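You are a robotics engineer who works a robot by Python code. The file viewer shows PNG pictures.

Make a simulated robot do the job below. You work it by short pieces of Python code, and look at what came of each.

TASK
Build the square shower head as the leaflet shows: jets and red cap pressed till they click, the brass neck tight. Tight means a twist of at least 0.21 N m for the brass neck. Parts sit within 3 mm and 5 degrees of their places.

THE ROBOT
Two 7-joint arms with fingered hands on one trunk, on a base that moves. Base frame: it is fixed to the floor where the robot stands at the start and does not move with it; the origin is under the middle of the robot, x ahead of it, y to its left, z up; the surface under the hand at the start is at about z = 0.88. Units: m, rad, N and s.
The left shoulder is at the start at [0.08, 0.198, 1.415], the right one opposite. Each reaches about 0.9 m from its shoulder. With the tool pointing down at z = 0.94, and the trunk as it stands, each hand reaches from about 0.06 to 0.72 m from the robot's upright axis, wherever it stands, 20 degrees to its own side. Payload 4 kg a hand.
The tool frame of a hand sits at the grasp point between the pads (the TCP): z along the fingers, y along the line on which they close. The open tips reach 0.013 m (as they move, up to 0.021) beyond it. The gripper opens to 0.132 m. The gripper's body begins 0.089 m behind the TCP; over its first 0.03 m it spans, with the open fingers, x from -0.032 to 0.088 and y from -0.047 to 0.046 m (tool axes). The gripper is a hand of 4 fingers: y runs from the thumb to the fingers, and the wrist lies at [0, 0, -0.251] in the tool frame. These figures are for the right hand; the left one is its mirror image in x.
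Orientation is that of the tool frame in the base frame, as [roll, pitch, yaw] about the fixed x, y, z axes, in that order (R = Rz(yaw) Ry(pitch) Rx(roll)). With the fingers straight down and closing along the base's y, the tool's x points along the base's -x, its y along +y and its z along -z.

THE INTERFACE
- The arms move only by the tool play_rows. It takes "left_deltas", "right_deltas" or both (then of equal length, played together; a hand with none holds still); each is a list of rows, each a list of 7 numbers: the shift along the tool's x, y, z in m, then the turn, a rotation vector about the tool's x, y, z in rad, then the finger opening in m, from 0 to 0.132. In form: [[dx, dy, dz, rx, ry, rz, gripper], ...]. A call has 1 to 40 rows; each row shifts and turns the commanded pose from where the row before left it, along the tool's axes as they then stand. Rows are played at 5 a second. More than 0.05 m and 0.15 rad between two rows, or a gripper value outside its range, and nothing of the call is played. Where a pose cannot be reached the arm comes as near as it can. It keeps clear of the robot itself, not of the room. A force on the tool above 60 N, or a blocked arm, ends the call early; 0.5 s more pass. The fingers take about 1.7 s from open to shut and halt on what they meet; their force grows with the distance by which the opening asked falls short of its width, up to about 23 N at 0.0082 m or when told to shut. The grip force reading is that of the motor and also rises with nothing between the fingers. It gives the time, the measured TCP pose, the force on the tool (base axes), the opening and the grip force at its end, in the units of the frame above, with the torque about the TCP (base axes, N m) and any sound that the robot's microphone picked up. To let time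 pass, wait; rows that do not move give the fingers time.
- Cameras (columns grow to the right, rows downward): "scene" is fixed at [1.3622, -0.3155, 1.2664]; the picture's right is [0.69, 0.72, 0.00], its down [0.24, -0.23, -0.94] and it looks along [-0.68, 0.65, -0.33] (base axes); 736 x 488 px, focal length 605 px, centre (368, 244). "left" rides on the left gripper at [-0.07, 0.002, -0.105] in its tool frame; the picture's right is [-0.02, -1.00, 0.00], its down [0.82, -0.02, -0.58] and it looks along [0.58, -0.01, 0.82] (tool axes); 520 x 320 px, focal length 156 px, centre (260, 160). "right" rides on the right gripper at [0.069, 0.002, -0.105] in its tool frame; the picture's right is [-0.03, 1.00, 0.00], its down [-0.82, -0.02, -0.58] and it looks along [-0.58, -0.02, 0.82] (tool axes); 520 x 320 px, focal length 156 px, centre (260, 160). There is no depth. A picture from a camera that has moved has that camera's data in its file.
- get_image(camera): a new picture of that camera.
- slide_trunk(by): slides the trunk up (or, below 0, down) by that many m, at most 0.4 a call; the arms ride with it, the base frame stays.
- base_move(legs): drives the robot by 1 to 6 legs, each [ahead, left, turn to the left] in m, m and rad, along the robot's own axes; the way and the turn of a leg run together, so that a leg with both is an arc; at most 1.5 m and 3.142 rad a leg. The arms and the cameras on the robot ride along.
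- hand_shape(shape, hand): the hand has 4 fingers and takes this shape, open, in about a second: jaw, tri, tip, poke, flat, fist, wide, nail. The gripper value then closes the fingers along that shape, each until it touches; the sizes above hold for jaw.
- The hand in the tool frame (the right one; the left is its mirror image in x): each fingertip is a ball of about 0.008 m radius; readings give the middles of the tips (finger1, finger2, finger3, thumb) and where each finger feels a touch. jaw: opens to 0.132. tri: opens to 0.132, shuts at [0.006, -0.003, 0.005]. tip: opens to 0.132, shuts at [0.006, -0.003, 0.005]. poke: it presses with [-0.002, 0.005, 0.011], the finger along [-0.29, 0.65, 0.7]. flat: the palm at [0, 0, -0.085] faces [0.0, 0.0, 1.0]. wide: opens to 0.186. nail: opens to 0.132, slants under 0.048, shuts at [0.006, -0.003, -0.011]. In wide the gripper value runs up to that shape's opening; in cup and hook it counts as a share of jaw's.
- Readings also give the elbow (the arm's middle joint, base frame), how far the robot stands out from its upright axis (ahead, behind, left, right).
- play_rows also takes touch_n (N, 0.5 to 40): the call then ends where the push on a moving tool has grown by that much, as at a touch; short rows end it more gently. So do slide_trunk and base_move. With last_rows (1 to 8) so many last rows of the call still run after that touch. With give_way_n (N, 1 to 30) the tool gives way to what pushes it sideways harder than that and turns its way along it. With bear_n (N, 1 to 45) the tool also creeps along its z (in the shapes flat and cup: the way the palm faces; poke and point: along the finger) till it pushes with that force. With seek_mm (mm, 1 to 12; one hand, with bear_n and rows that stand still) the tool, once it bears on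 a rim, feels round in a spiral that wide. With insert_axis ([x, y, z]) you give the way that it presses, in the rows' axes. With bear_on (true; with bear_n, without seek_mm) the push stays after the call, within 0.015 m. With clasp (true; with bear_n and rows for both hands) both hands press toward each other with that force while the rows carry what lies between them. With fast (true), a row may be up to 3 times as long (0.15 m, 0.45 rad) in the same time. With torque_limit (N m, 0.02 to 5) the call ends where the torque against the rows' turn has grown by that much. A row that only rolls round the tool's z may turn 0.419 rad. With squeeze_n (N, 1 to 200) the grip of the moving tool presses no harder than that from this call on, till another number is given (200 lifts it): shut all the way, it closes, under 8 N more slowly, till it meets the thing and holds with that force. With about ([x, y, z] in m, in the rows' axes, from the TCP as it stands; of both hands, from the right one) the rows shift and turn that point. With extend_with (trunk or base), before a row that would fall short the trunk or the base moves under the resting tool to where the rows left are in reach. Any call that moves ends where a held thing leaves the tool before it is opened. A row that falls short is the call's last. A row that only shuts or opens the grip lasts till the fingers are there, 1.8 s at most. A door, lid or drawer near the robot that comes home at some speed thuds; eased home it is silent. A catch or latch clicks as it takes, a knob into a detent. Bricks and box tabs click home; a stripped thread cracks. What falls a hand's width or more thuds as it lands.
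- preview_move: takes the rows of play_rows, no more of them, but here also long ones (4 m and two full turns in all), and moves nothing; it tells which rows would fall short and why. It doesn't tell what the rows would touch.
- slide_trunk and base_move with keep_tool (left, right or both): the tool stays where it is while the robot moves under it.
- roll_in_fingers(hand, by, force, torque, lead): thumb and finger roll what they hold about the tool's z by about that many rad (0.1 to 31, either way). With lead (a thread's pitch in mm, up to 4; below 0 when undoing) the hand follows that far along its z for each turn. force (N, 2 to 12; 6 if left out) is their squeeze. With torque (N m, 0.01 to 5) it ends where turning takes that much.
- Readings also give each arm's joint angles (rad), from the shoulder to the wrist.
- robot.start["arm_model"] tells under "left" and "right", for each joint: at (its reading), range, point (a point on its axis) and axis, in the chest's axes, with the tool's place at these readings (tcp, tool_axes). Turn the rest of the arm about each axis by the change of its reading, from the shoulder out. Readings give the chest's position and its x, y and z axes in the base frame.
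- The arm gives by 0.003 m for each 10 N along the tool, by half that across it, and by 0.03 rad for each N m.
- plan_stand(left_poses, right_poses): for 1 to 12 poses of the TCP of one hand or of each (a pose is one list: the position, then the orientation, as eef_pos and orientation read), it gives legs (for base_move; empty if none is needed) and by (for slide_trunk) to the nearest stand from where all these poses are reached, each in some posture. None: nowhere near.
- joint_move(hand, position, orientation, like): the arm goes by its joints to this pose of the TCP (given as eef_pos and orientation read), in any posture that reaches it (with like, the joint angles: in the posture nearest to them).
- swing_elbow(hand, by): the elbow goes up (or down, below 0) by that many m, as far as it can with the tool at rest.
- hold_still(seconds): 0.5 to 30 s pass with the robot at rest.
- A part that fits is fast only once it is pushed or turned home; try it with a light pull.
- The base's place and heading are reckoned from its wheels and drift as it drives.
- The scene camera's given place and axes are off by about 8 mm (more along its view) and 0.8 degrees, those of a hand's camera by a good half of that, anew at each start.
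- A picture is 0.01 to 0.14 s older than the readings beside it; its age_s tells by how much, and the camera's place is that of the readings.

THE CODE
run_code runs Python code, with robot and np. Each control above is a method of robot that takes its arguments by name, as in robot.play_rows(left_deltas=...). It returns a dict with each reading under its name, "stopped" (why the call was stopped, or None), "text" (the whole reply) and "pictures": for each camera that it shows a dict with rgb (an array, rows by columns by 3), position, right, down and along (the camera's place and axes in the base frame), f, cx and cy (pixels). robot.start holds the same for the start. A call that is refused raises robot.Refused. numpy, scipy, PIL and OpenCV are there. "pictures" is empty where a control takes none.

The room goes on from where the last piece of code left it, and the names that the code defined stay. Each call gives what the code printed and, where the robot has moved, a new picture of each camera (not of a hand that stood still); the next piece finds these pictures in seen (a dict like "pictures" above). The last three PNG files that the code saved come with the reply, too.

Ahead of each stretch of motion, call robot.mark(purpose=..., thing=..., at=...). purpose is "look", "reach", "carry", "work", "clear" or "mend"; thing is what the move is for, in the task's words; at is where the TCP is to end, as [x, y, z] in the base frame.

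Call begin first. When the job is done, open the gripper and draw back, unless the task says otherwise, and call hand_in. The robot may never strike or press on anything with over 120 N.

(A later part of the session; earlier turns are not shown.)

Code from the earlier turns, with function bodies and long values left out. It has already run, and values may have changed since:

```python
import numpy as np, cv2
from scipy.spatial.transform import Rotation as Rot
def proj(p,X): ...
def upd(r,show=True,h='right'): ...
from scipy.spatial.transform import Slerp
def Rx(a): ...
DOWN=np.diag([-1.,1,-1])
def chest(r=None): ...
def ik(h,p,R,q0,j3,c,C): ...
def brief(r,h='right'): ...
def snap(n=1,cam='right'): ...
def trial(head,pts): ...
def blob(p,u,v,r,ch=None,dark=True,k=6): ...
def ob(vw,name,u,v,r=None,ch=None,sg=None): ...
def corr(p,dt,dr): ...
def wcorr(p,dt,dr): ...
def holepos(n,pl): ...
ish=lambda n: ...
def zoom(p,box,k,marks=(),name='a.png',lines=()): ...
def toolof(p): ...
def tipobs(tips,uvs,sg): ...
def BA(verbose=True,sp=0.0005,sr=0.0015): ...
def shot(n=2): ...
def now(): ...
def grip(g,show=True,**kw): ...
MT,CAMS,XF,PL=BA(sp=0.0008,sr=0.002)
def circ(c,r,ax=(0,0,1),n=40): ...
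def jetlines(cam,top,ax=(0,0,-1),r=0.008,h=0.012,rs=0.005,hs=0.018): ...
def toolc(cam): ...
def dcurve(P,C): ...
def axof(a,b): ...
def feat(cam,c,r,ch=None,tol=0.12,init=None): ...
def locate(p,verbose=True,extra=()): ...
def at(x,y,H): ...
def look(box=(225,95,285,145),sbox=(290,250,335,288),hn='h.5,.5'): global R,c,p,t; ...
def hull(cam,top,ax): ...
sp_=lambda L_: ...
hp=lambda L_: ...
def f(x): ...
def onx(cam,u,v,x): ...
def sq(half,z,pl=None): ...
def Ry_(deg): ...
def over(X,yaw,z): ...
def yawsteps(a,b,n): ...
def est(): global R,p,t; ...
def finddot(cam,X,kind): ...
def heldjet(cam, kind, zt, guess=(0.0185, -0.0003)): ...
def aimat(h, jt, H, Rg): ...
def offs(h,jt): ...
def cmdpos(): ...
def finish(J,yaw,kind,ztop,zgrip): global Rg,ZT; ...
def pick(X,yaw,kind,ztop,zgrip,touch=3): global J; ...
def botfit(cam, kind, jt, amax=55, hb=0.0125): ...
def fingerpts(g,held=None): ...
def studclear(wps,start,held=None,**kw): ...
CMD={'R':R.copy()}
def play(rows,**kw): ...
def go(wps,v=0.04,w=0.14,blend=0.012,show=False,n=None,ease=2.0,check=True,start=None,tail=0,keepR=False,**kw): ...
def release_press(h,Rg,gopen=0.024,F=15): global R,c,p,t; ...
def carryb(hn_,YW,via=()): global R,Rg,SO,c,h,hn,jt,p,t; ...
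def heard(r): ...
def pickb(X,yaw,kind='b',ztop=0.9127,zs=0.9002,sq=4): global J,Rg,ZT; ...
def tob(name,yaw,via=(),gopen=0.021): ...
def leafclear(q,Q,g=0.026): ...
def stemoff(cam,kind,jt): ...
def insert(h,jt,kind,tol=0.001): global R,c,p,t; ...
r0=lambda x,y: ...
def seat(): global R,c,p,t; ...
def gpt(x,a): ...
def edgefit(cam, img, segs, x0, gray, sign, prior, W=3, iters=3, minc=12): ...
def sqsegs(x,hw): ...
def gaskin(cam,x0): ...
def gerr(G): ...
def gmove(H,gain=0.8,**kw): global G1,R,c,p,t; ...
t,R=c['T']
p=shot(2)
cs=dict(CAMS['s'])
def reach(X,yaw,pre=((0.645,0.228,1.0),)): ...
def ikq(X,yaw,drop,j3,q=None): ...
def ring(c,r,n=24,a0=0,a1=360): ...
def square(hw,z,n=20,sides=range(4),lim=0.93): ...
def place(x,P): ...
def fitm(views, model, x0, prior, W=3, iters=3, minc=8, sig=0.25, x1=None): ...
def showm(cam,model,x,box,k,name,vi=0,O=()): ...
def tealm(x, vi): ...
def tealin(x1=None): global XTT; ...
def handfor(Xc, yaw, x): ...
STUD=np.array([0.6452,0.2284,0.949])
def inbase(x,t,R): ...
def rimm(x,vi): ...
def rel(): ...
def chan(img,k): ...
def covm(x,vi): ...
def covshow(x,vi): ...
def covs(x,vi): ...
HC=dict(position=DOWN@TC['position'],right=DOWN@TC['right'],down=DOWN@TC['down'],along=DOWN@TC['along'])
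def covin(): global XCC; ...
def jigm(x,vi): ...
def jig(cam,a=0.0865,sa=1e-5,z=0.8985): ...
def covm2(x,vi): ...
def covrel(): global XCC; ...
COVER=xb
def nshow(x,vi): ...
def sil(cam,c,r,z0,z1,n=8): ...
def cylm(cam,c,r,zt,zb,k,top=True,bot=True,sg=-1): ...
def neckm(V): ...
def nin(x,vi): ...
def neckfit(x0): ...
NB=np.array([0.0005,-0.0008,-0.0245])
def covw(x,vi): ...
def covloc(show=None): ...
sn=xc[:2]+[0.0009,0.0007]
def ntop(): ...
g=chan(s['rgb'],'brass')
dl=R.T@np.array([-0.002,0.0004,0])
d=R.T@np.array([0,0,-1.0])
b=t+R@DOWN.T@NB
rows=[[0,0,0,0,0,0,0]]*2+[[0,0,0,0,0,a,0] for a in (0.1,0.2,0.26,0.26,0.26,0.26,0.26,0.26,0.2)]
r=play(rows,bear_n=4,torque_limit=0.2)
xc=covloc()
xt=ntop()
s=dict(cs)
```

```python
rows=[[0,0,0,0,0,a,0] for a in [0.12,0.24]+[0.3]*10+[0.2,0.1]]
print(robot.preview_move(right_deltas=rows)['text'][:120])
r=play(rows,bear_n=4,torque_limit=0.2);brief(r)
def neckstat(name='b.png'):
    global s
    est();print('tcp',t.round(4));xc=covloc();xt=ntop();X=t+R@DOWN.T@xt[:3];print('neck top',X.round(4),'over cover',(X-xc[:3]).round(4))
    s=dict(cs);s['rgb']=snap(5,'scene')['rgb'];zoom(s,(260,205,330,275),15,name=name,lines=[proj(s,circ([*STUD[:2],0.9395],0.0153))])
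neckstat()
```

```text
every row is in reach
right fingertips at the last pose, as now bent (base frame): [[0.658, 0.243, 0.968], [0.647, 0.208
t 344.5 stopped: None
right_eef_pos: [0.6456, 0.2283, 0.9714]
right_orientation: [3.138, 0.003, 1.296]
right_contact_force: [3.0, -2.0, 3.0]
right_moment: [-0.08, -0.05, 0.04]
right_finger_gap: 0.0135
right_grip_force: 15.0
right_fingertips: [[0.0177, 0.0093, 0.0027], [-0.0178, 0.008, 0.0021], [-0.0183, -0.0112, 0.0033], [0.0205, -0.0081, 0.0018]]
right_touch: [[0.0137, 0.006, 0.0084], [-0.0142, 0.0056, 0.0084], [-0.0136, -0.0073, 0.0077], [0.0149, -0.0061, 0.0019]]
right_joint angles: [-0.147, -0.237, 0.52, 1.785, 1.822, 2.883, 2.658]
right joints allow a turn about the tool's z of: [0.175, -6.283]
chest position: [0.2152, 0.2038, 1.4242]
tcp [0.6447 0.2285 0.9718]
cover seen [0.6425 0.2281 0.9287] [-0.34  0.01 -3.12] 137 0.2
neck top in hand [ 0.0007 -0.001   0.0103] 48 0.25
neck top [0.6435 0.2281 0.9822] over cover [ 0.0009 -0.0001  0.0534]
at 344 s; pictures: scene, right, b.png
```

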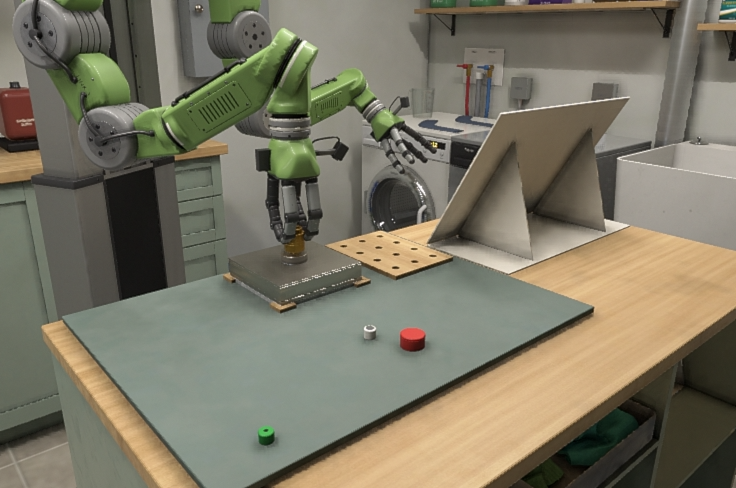

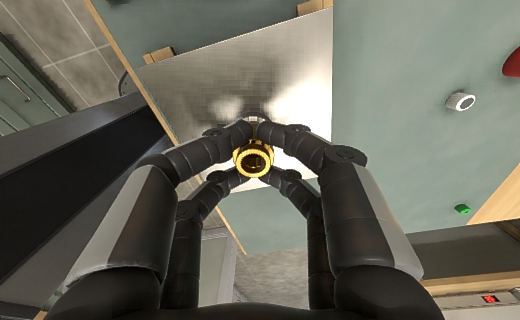

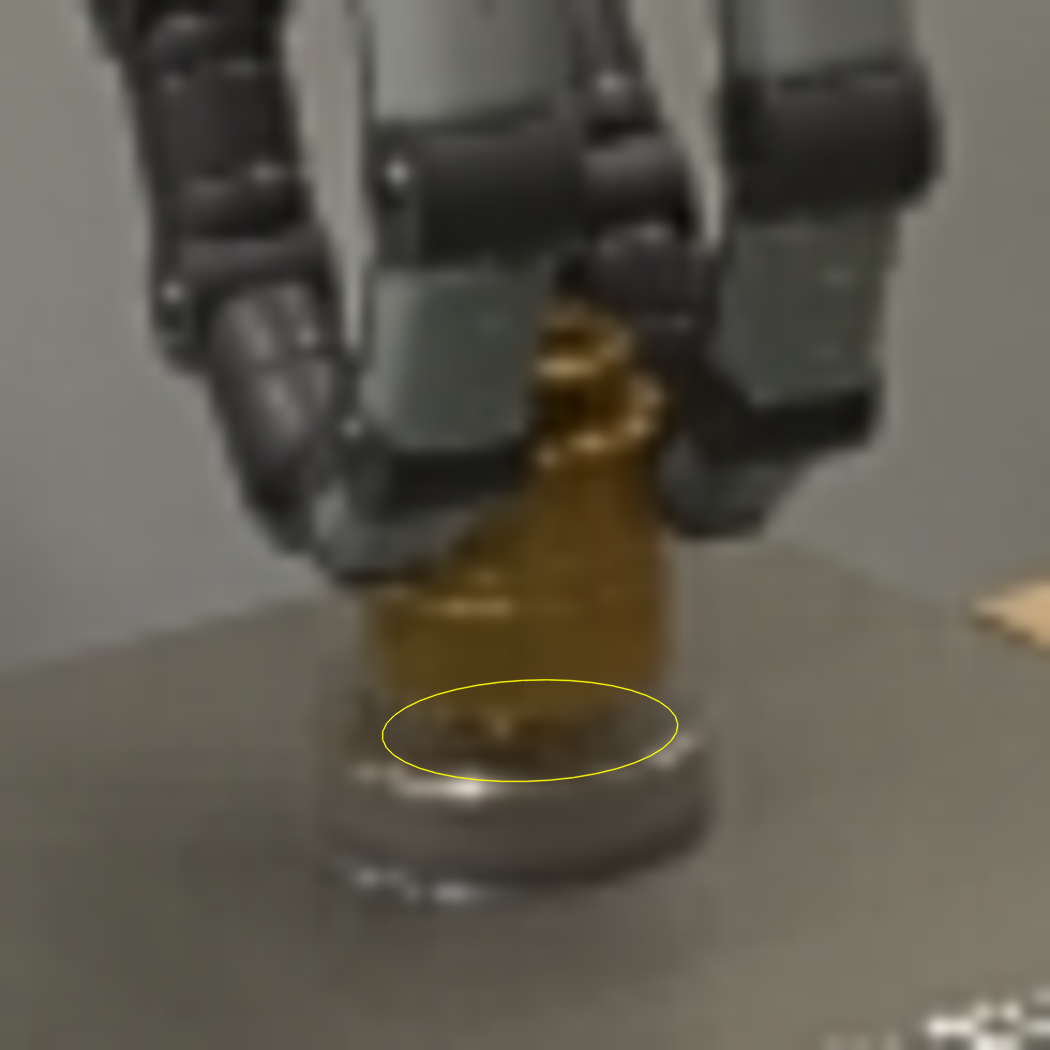

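```python
rows=[[0,0,-0.001,0,0,0,0]]*3+[[0,0,0,0,0,0,0]]*3
r=play(rows);brief(r);neckstat()
```

```text
t 345.7 stopped: None
right_eef_pos: [0.6457, 0.2283, 0.9716]
right_orientation: [-3.14, 0.0, 1.298]
right_contact_force: [0.3, -0.5, -5.3]
right_mean force: [1.38, -1.55, -4.8]
right_moment: [-0.04, -0.05, -0.05]
right_finger_gap: 0.013
right_grip_force: 13.8
right_fingertips: [[0.0177, 0.0093, 0.0027], [-0.0178, 0.008, 0.0021], [-0.0183, -0.0112, 0.0033], [0.0205, -0.0081, 0.0018]]
right_touch: [[0.0139, 0.0059, 0.0075], [-0.014, 0.0066, 0.0085], [-0.0142, -0.0071, 0.0057], [0.0151, -0.0056, 0.0017]]
right_joint angles: [-0.143, -0.257, 0.555, 1.765, 1.836, 2.873, 2.663]
right joints allow a turn about the tool's z of: [0.175, -6.283]
chest position: [0.2166, 0.2028, 1.4231]
tcp [0.645  0.2277 0.9714]
cover seen [0.6429 0.2274 0.9282] [-0.32 -0.01 -2.87] 137 0.21
neck top in hand [ 0.0004 -0.0012  0.0105] 46 0.2
neck top [0.6437 0.2277 0.9819] over cover [0.0009 0.0003 0.0537]
at 346 s; pictures: scene, b.png
```

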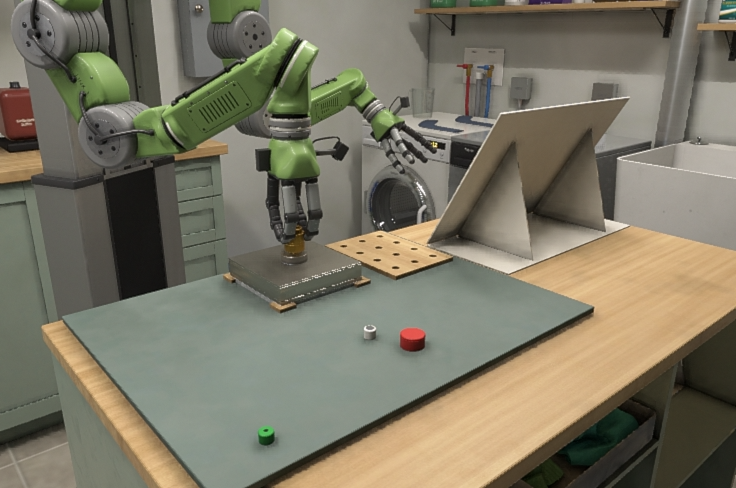

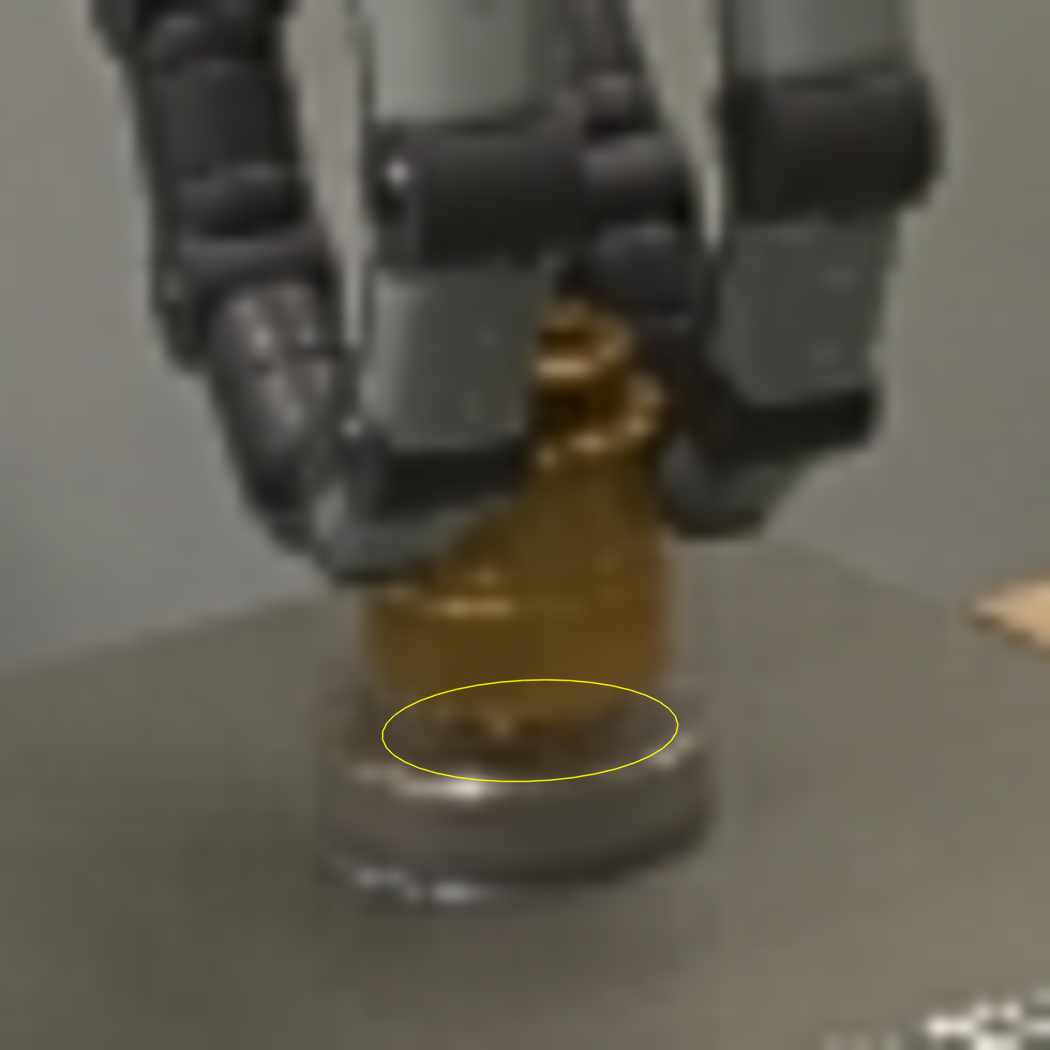

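```python
def prof(tot,vmax,ease=(0.4,0.75)):
    n=int(np.ceil(tot/vmax-2*sum(ease)));w=np.r_[ease,np.ones(max(n,0)),ease[::-1]];return w*tot/w.sum()
def rewind(ang=5.76,dz=0.0):
    rows=[[0,0,dz,0,0,0,0.036],[0,0,0,0,0,0,0.036],[0,0,0,0,0,0,0.036]]+[[0,0,0,0,0,-a,0.036] for a in prof(ang,0.41)]
    for k in (-3,-2,-1): rows[k][6]=0.026
    tx=robot.preview_move(right_deltas=rows)['text'];assert 'every row' in tx,tx
    r=play(rows);print('rewind',r['stopped'],r['right_orientation'],r['right_contact_force'],heard(r))
    est();return ntop()
def regrip(xt,sq=12):
    U=R@DOWN.T;tilt=Rot.from_matrix(R.T@Ry_(np.degrees(np.arctan2(U[1,0],U[0,0])))).as_rotvec()*[0.7,0.7,0]
    rows=[[-0.7*(xt[0]-0.0004),0.7*(xt[1]+0.0005),np.clip(0.0115-xt[2],-0.001,0.002),*tilt,0.02],[0,0,0,0,0,0,0],[0,0,0,0,0,0,0]]
    r=play(rows,squeeze_n=sq);print('grip',r['stopped'],r['right_grip_force'],r['right_contact_force'],[l for l in r['text'].split('\n') if 'touch' in l]);return r
def stroke(ang=5.76,vmax=0.33,tl=0.15,bear=3):
    rows=[[0,0,0,0,0,a,0] for a in prof(ang,vmax)]
    r=play(rows,bear_n=bear,torque_limit=tl);print('turn',r['stopped'],r['right_orientation'],r['right_contact_force'],r['right_moment'],r['right_grip_force'],heard(r));return r
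xt=rewind(dz=0.0012);print(t)
zoom(p,(205,110,315,200),10,name='a.png')
assert np.hypot(*xt[:2])<0.003
regrip(xt);r=stroke();neckstat()
```

```text
rewind None [3.138, -0.006, 0.78] [0.2, 0.5, -0.2] []
neck top in hand [ 0.0009 -0.0004  0.0098] 46 0.25
[0.644  0.2282 0.9727]
grip None 11.5 [-1.2, 2.5, 0.2] ['right_touch: [[0.0129, 0.0085, 0.0062], -, [-0.0127, -0.0085, 0.0059], [0.013, -0.006, 0.0065]]']
turn None [-3.141, 0.005, 1.3] [-1.2, 2.2, 2.1] [0.05, 0.02, 0.06] 12.3 []
tcp [0.6438 0.2273 0.968 ]
cover seen [0.6427 0.2258 0.9286] [-0.37  0.01 -2.76] 133 0.2
neck top in hand [ 0.0016 -0.      0.0121] 48 0.21
neck top [0.6434 0.2258 0.9801] over cover [ 0.0007 -0.      0.0516]
at 356 s; pictures: scene, right, a.png, b.png
```

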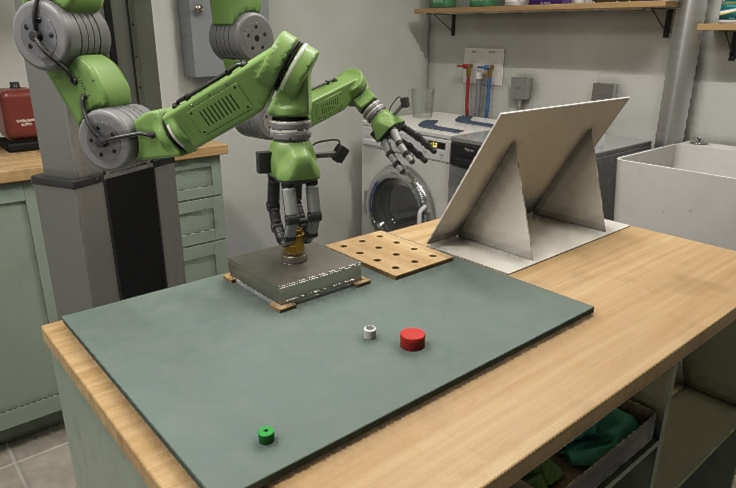

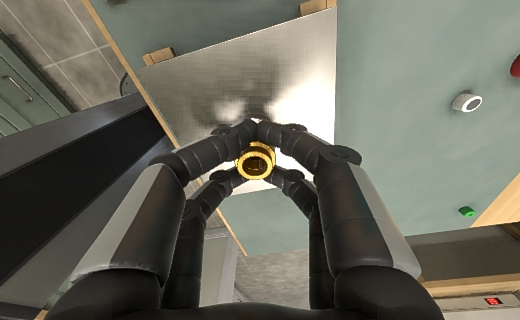

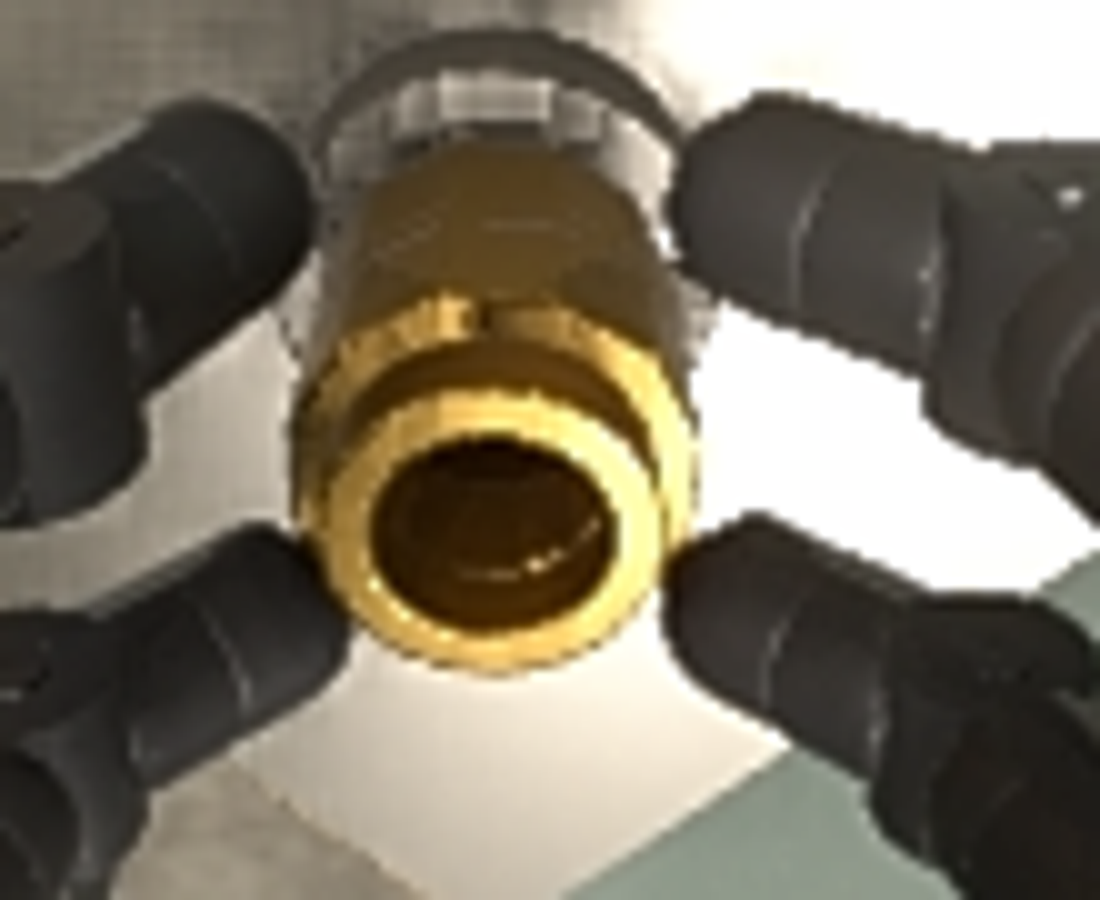

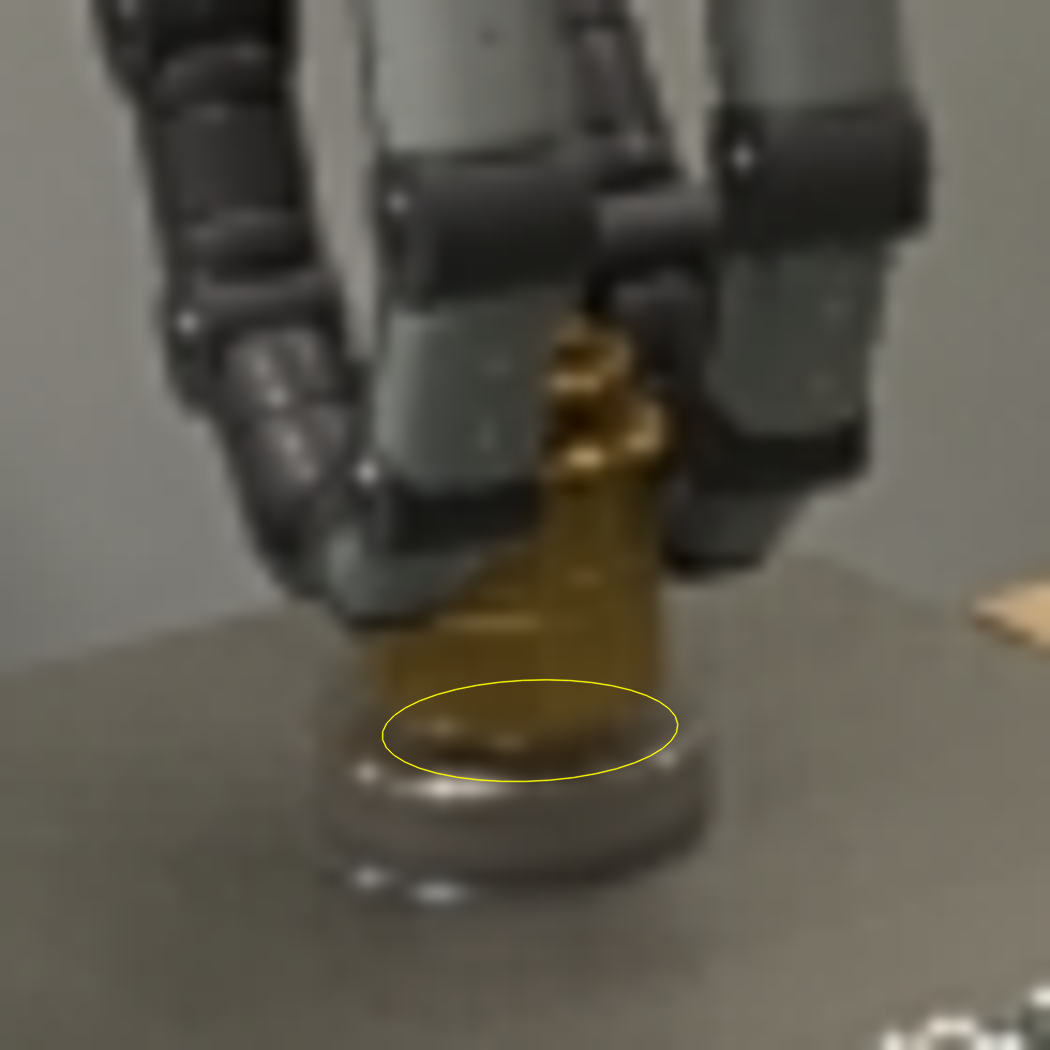

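```python
xt=rewind(dz=-0.0005);print(t)
assert np.hypot(*xt[:2])<0.003
regrip(xt);r=stroke();neckstat()
```

```text
rewind None [-3.14, 0.001, 0.776] [0.3, 0.1, -0.3] []
neck top in hand [-0.0001 -0.0004  0.0117] 45 0.18
[0.644  0.227  0.9687]
grip None 11.9 [-1.2, 0.1, 0.4] ['right_touch: [[0.0131, 0.0078, 0.0047], [-0.0131, 0.0079, 0.0077], [-0.013, -0.0082, 0.0057], [0.0132, -0.0069, 0.006]]']
turn None [3.137, 0.002, 1.296] [1.0, -1.4, 3.5] [-0.06, -0.04, 0.0] 12.0 []
tcp [0.6445 0.2272 0.9662]
cover seen [0.6427 0.2269 0.9283] [-0.27 -0.01 -3.3 ] 129 0.21
neck top in hand [ 0.0008 -0.0009  0.0124] 46 0.23
neck top [0.6434 0.2267 0.9786] over cover [ 0.0007 -0.0001  0.0503]
at 367 s; pictures: scene, b.png
```

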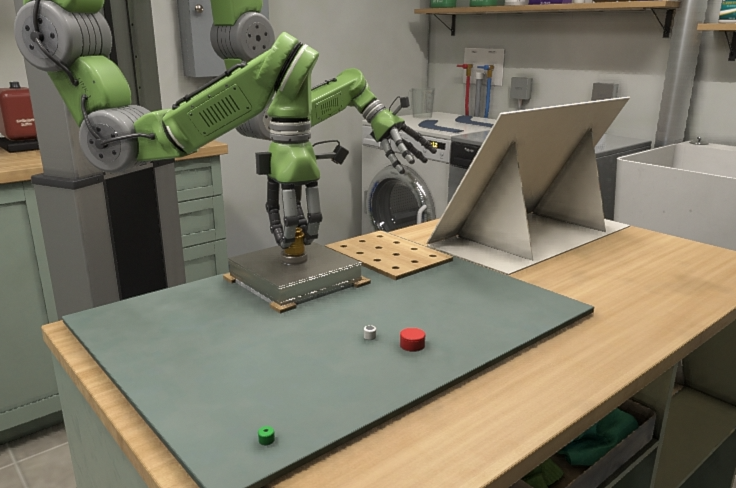

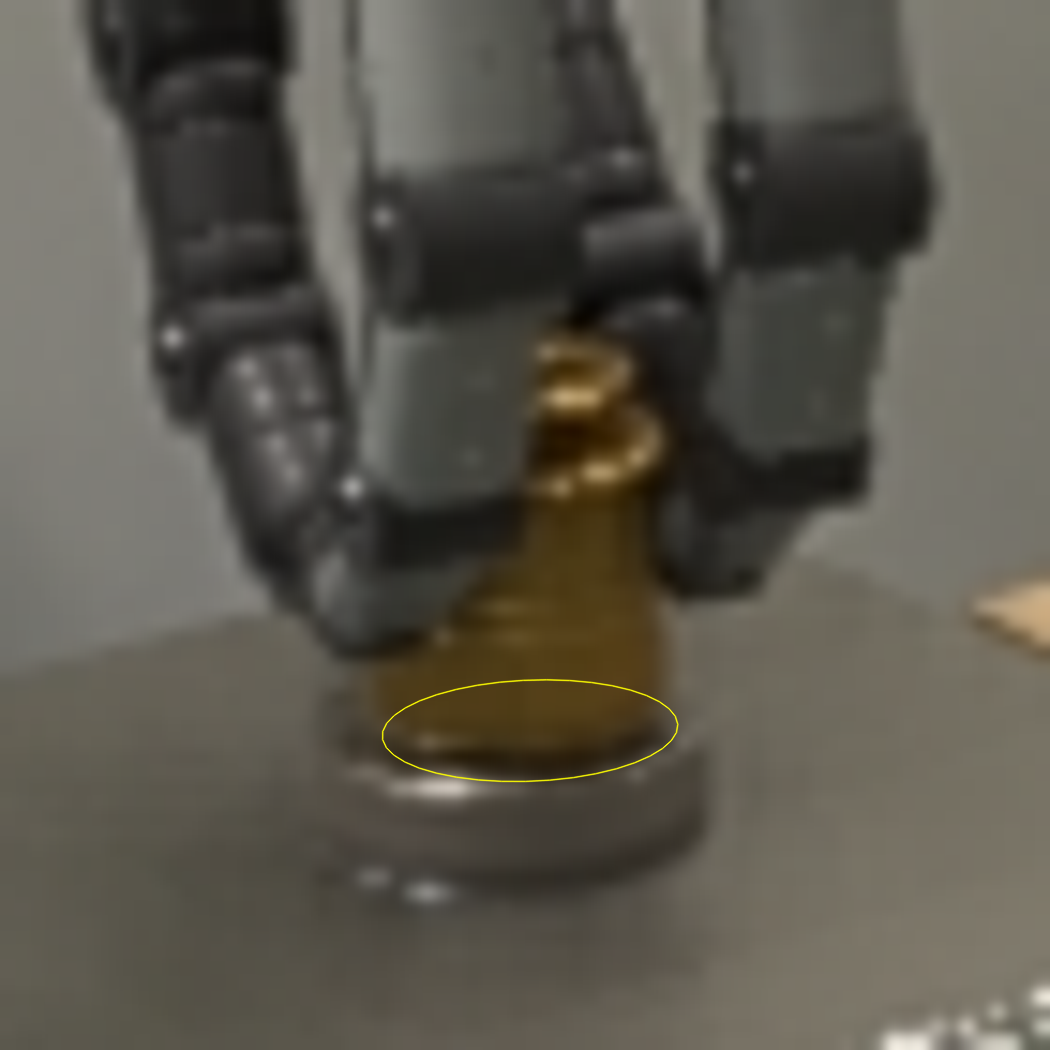

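```python
xt=rewind(dz=-0.0005);print(t)
assert np.hypot(*xt[:2])<0.003
regrip(xt);r=stroke(vmax=0.22,tl=0.13);neckstat()
```

```text
rewind None [-3.138, 0.004, 0.778] [0.5, 0.6, -0.4] []
neck top in hand [ 0.0004 -0.0004  0.0125] 46 0.21
[0.6441 0.2268 0.9659]
grip None 12.1 [0.7, -2.1, 0.3] ['right_touch: [[0.0141, 0.0056, 0.0065], [-0.0139, 0.0056, 0.0056], [-0.0139, -0.0086, 0.0043], [0.0135, -0.0099, 0.0032]]']
turn None [3.133, -0.004, 1.3] [2.1, -0.3, 3.2] [-0.04, -0.01, -0.01] 11.8 []
tcp [0.6457 0.2274 0.9645]
cover seen [0.6426 0.2274 0.9284] [-0.06 -0.01 -3.64] 127 0.19
neck top in hand [ 0.0004 -0.0021  0.0121] 48 0.22
neck top [0.6434 0.2275 0.9766] over cover [0.0008 0.0001 0.0482]
at 379 s; pictures: scene, right, b.png
```

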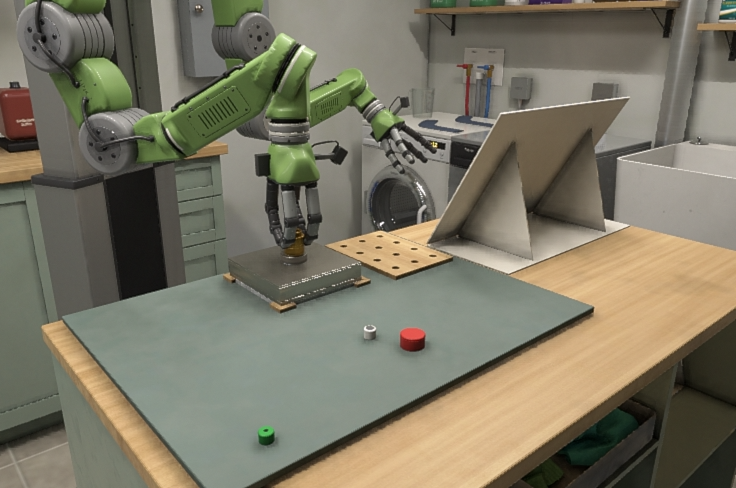

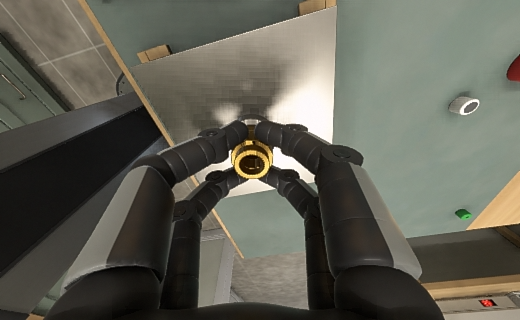

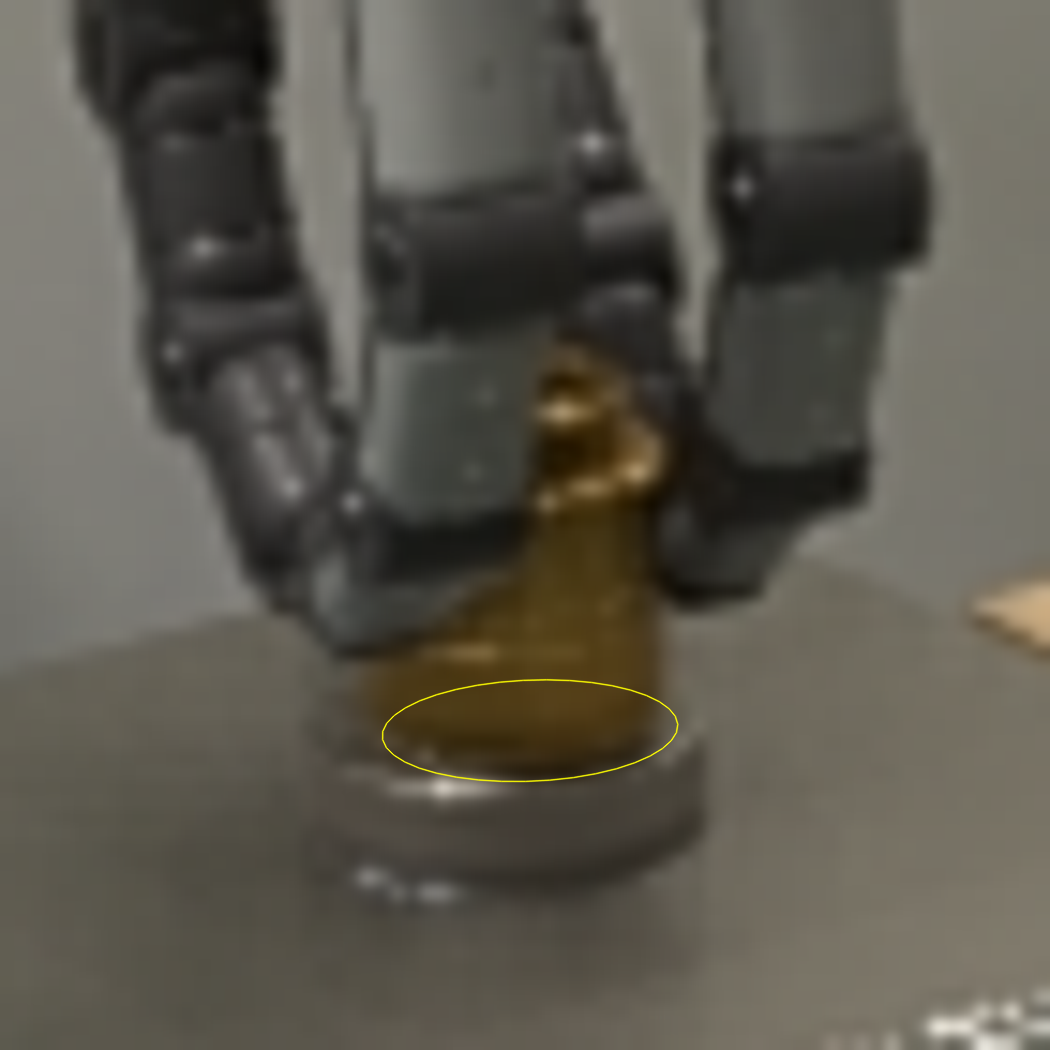

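```python
xt=rewind(dz=-0.0005);print(t)
assert np.hypot(*xt[:2])<0.003
regrip(xt,sq=18);r=stroke(vmax=0.16,tl=0.13);neckstat()
```

```text
rewind None [3.137, -0.002, 0.781] [1.0, -0.4, 0.2] []
neck top in hand [ 0.0007 -0.0008  0.0131] 44 0.24
[0.6439 0.2263 0.9628]
grip None 6.2 [0.7, -1.0, 0.8] ['right_touch: [-, [-0.0118, 0.0059, 0.0063], [-0.0123, -0.0082, 0.0056], -]']
turn stopped in row 20 (right hand): the torque grew by the amount asked; the commanded pose is now the measured one [-3.142, 0.006, -2.06] [-1.3, 2.9, 1.9] [0.05, -0.05, -0.02] 18.2 []
tcp [0.6443 0.2283 0.962 ]
cover seen [0.6443 0.2266 0.9273] [ 0.07  0.09 -2.91] 135 0.2
neck top in hand [-0.0001 -0.0014  0.0129] 48 0.14
neck top [0.6454 0.2274 0.9749] over cover [0.0011 0.0008 0.0476]
at 390 s; pictures: scene, right, b.png
```

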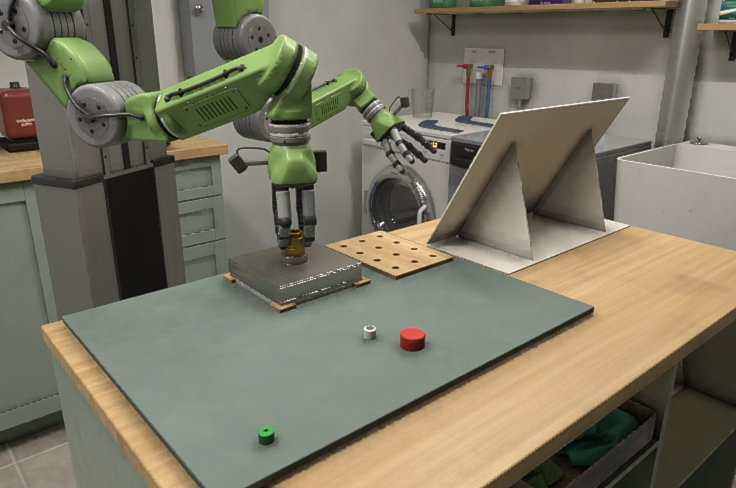

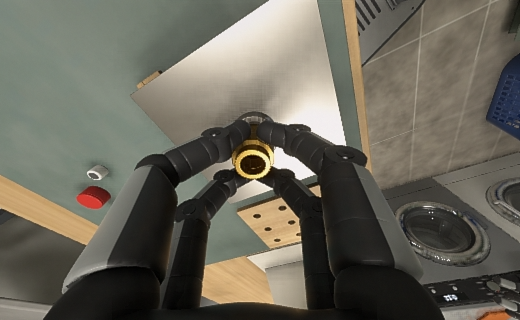

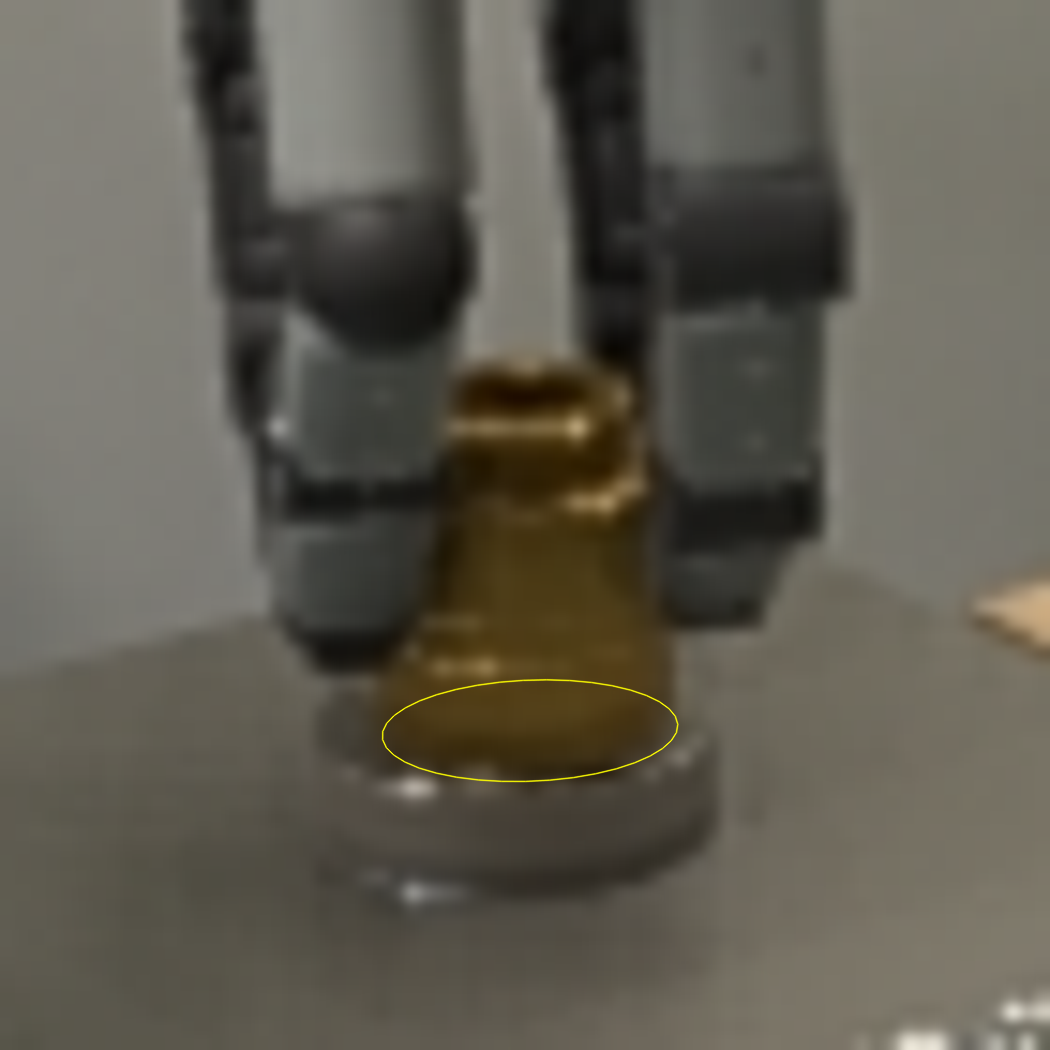

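```python
for i in range(6):
    r=play([[0,0,0,0,0,0.025,0]]*2+[[0,0,0,0,0,0,0]],torque_limit=0.3,squeeze_n=23)
    print(r['stopped'],r['right_orientation'][2],'M',r['right_moment'],'F',r['right_contact_force'],r['right_grip_force'],heard(r))
    if r['stopped'] or r['right_moment'][2]>0.25: break
brief(r);neckstat();zoom(p,(205,110,315,200),10,name='a.png')
```

```text
None -2.105 M [0.09, 0.01, 0.17] F [-1.8, 1.1, 0.6] 23.3 []
None -2.148 M [0.3, -0.11, 0.29] F [-2.4, 1.4, -0.3] 23.5 []
t 391.5 stopped: None
right_eef_pos: [0.6436, 0.2293, 0.9633]
right_orientation: [3.14, 0.014, -2.148]
right_contact_force: [-2.4, 1.4, -0.3]
right_moment: [0.3, -0.11, 0.29]
right_finger_gap: 0.0065
right_grip_force: 23.5
right_fingertips: [[0.0177, 0.0069, 0.0024], [-0.0174, 0.0043, 0.0034], [-0.0184, -0.0051, 0.005], [0.0207, -0.005, 0.0006]]
right_touch: [[0.0137, 0.0047, 0.0092], -, [-0.0147, -0.0042, 0.0105], [0.0159, -0.0075, -0.0004]]
right_joint angles: [-0.143, -0.524, 1.009, 1.447, 2.185, 2.478, 0.169]
right joints allow a turn about the tool's z of: [3.142, -3.316]
chest position: [0.2147, 0.2052, 1.4165]
tcp [0.6431 0.2298 0.9628]
cover seen [0.6441 0.2278 0.9283] [ 0.08  0.04 -3.15] 125 0.18
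neck top in hand [ 0.0003 -0.0024  0.013 ] 48 0.11
neck top [0.6452 0.2286 0.9758] over cover [0.0011 0.0008 0.0475]
at 392 s; pictures: scene, right, b.png, a.png
```

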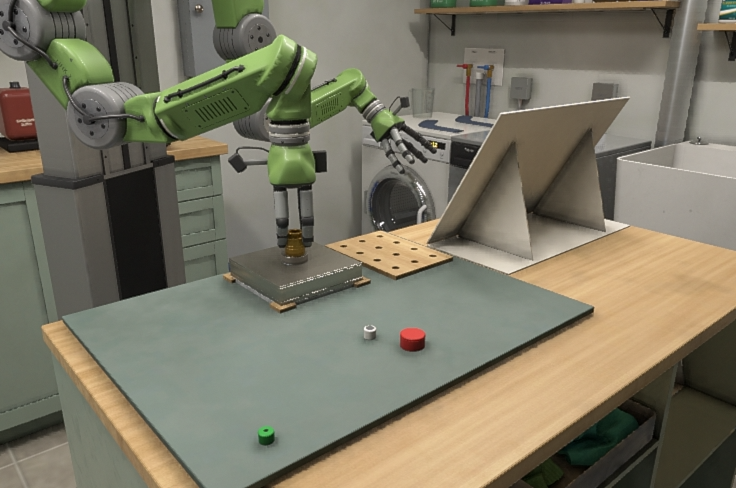

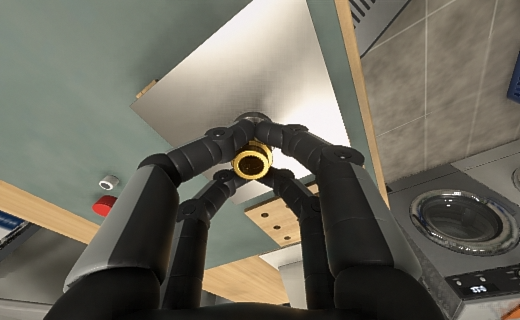

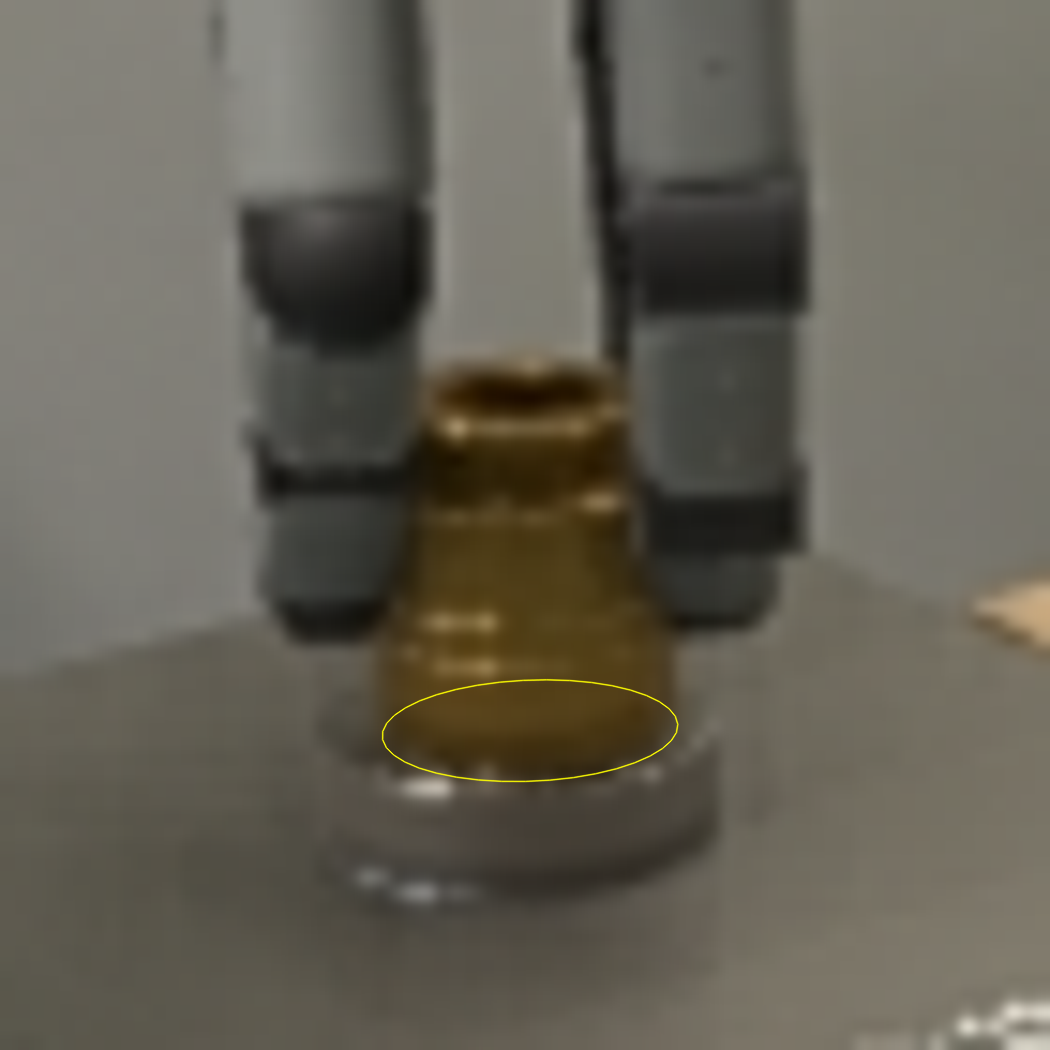

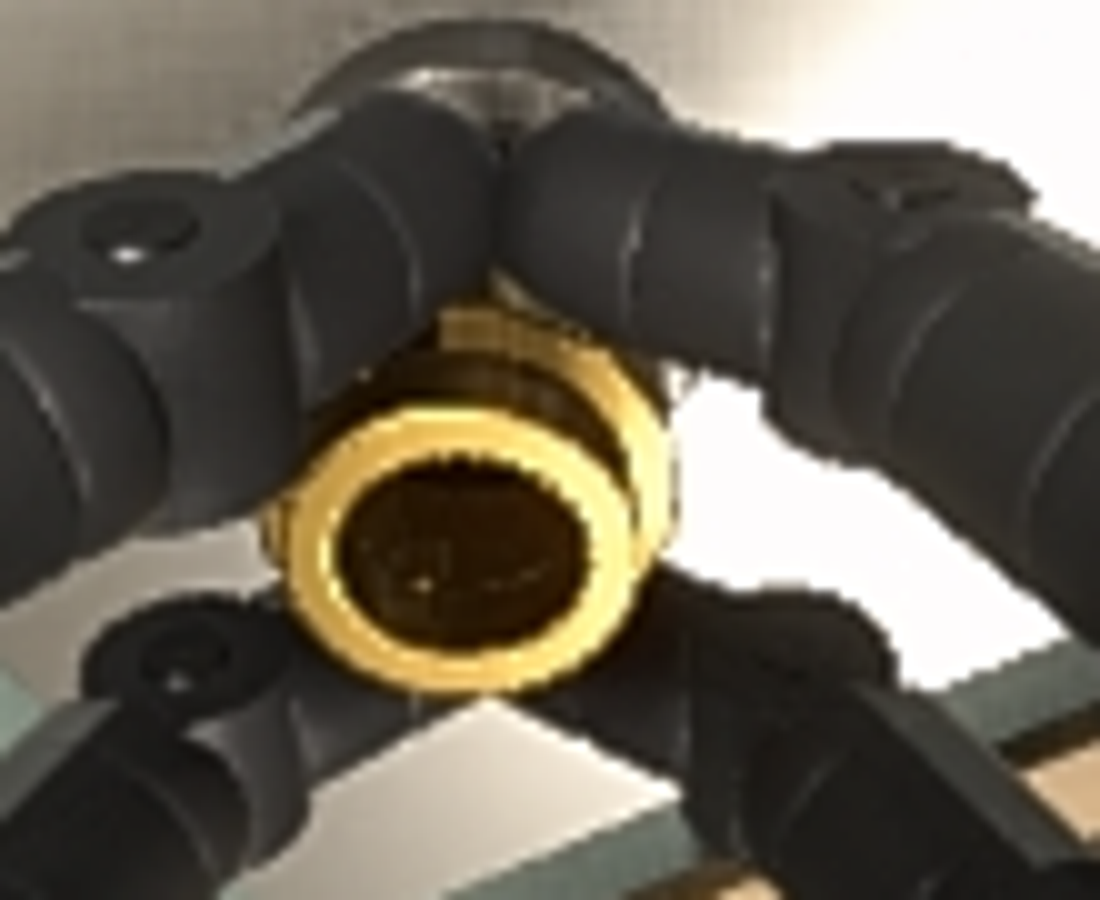

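```python
Ms=[]
for i in range(4):
    r=upd(robot.hold_still(seconds=0.5),False);Ms.append(r['right_moment']);print(r['right_moment'],r['right_mean force'],r['right_orientation'],heard(r))
print(np.mean(Ms,0))
```

```text
[0.28, -0.06, 0.27] [-3.17, 1.37, 0.26] [3.136, 0.021, -2.148] []
[0.3, -0.1, 0.3] [-3.01, 2.28, 0.36] [3.136, 0.021, -2.148] []
[0.28, -0.11, 0.27] [-3.03, 1.73, 0.64] [3.136, 0.021, -2.148] []
[0.29, -0.13, 0.33] [-3.22, 2.39, -0.04] [3.136, 0.021, -2.148] []
[ 0.2875 -0.1     0.2925]
at 394 s; pictures: scene
```

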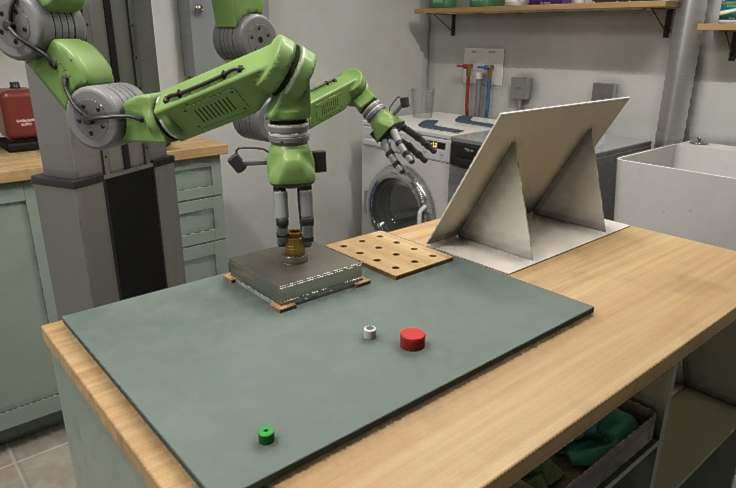

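```python
robot.mark(purpose='clear',thing='brass neck',at=[0.645,0.228,0.996])
r=play([[0,0,0,0,0,0,0.036]]*4);print(r['stopped'],r['right_finger_gap'],r['right_orientation'],heard(r))
neckstat('c.png');CAMS['w8']=p;zoom(p,(205,100,315,200),10,name='a.png')
xc=covloc();xt=ntop();NECK=t+R@DOWN.T@xt[:3];NOFF=NECK-xc[:3];COVER=xc
robot.mark(purpose='reach',thing='green insert',at=[0.932,-0.018,0.907])
CMD['R']=R
q,Q=over(XF['gr'],130,0.93)
wps=[((t[0],t[1],0.998),R,0.036),((0.70,0.185,0.998),Ry_(72),0.032),(q+[-0.015,0.012,0.015],Ry_(126),0.026),(q,Q,0.026)]
r=go(wps,start=(t,R),v=0.034,blend=0.007,tail=1);brief(r)
CAMS['w9']=est();print(t)
zoom(p,(195,70,325,170),10,marks=[proj(p,XF['gr'])],name='b.png')
```

```text
None 0.036 [3.14, 0.013, -2.157] []
tcp [0.6451 0.2279 0.9613]
cover seen [0.6456 0.2269 0.9277] [ 0.2   0.08 -2.87] 134 0.17
neck top in hand [ 0.0026 -0.0017  0.0107] 46 0.23
neck top [0.6479 0.2289 0.9721] over cover [0.0023 0.002  0.0444]
cover seen [0.6456 0.2269 0.9277] [ 0.2   0.08 -2.87] 134 0.17
neck top in hand [ 0.0026 -0.0017  0.0107] 46 0.23
t 399.3 stopped: None
right_eef_pos: [0.9336, -0.02, 0.9296]
right_orientation: [3.137, -0.007, -0.872]
right_contact_force: [-0.5, 0.8, 0.0]
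right_moment: [0.0, -0.02, 0.01]
right_finger_gap: 0.0262
right_grip_force: 0.0
right_fingertips: [[0.0177, 0.021, 0.0043], [-0.0177, 0.021, 0.0044], [-0.018, -0.0215, 0.0051], [0.0179, -0.022, 0.0048]]
right_joint angles: [0.538, 0.644, 0.464, 0.391, 2.567, 1.81, -1.389]
right joints allow a turn about the tool's z of: [4.363, -1.571]
chest position: [0.2176, 0.2043, 1.418]
[ 0.9327 -0.0193  0.93  ]
at 399 s; pictures: scene, right, c.png, a.png, b.png
```

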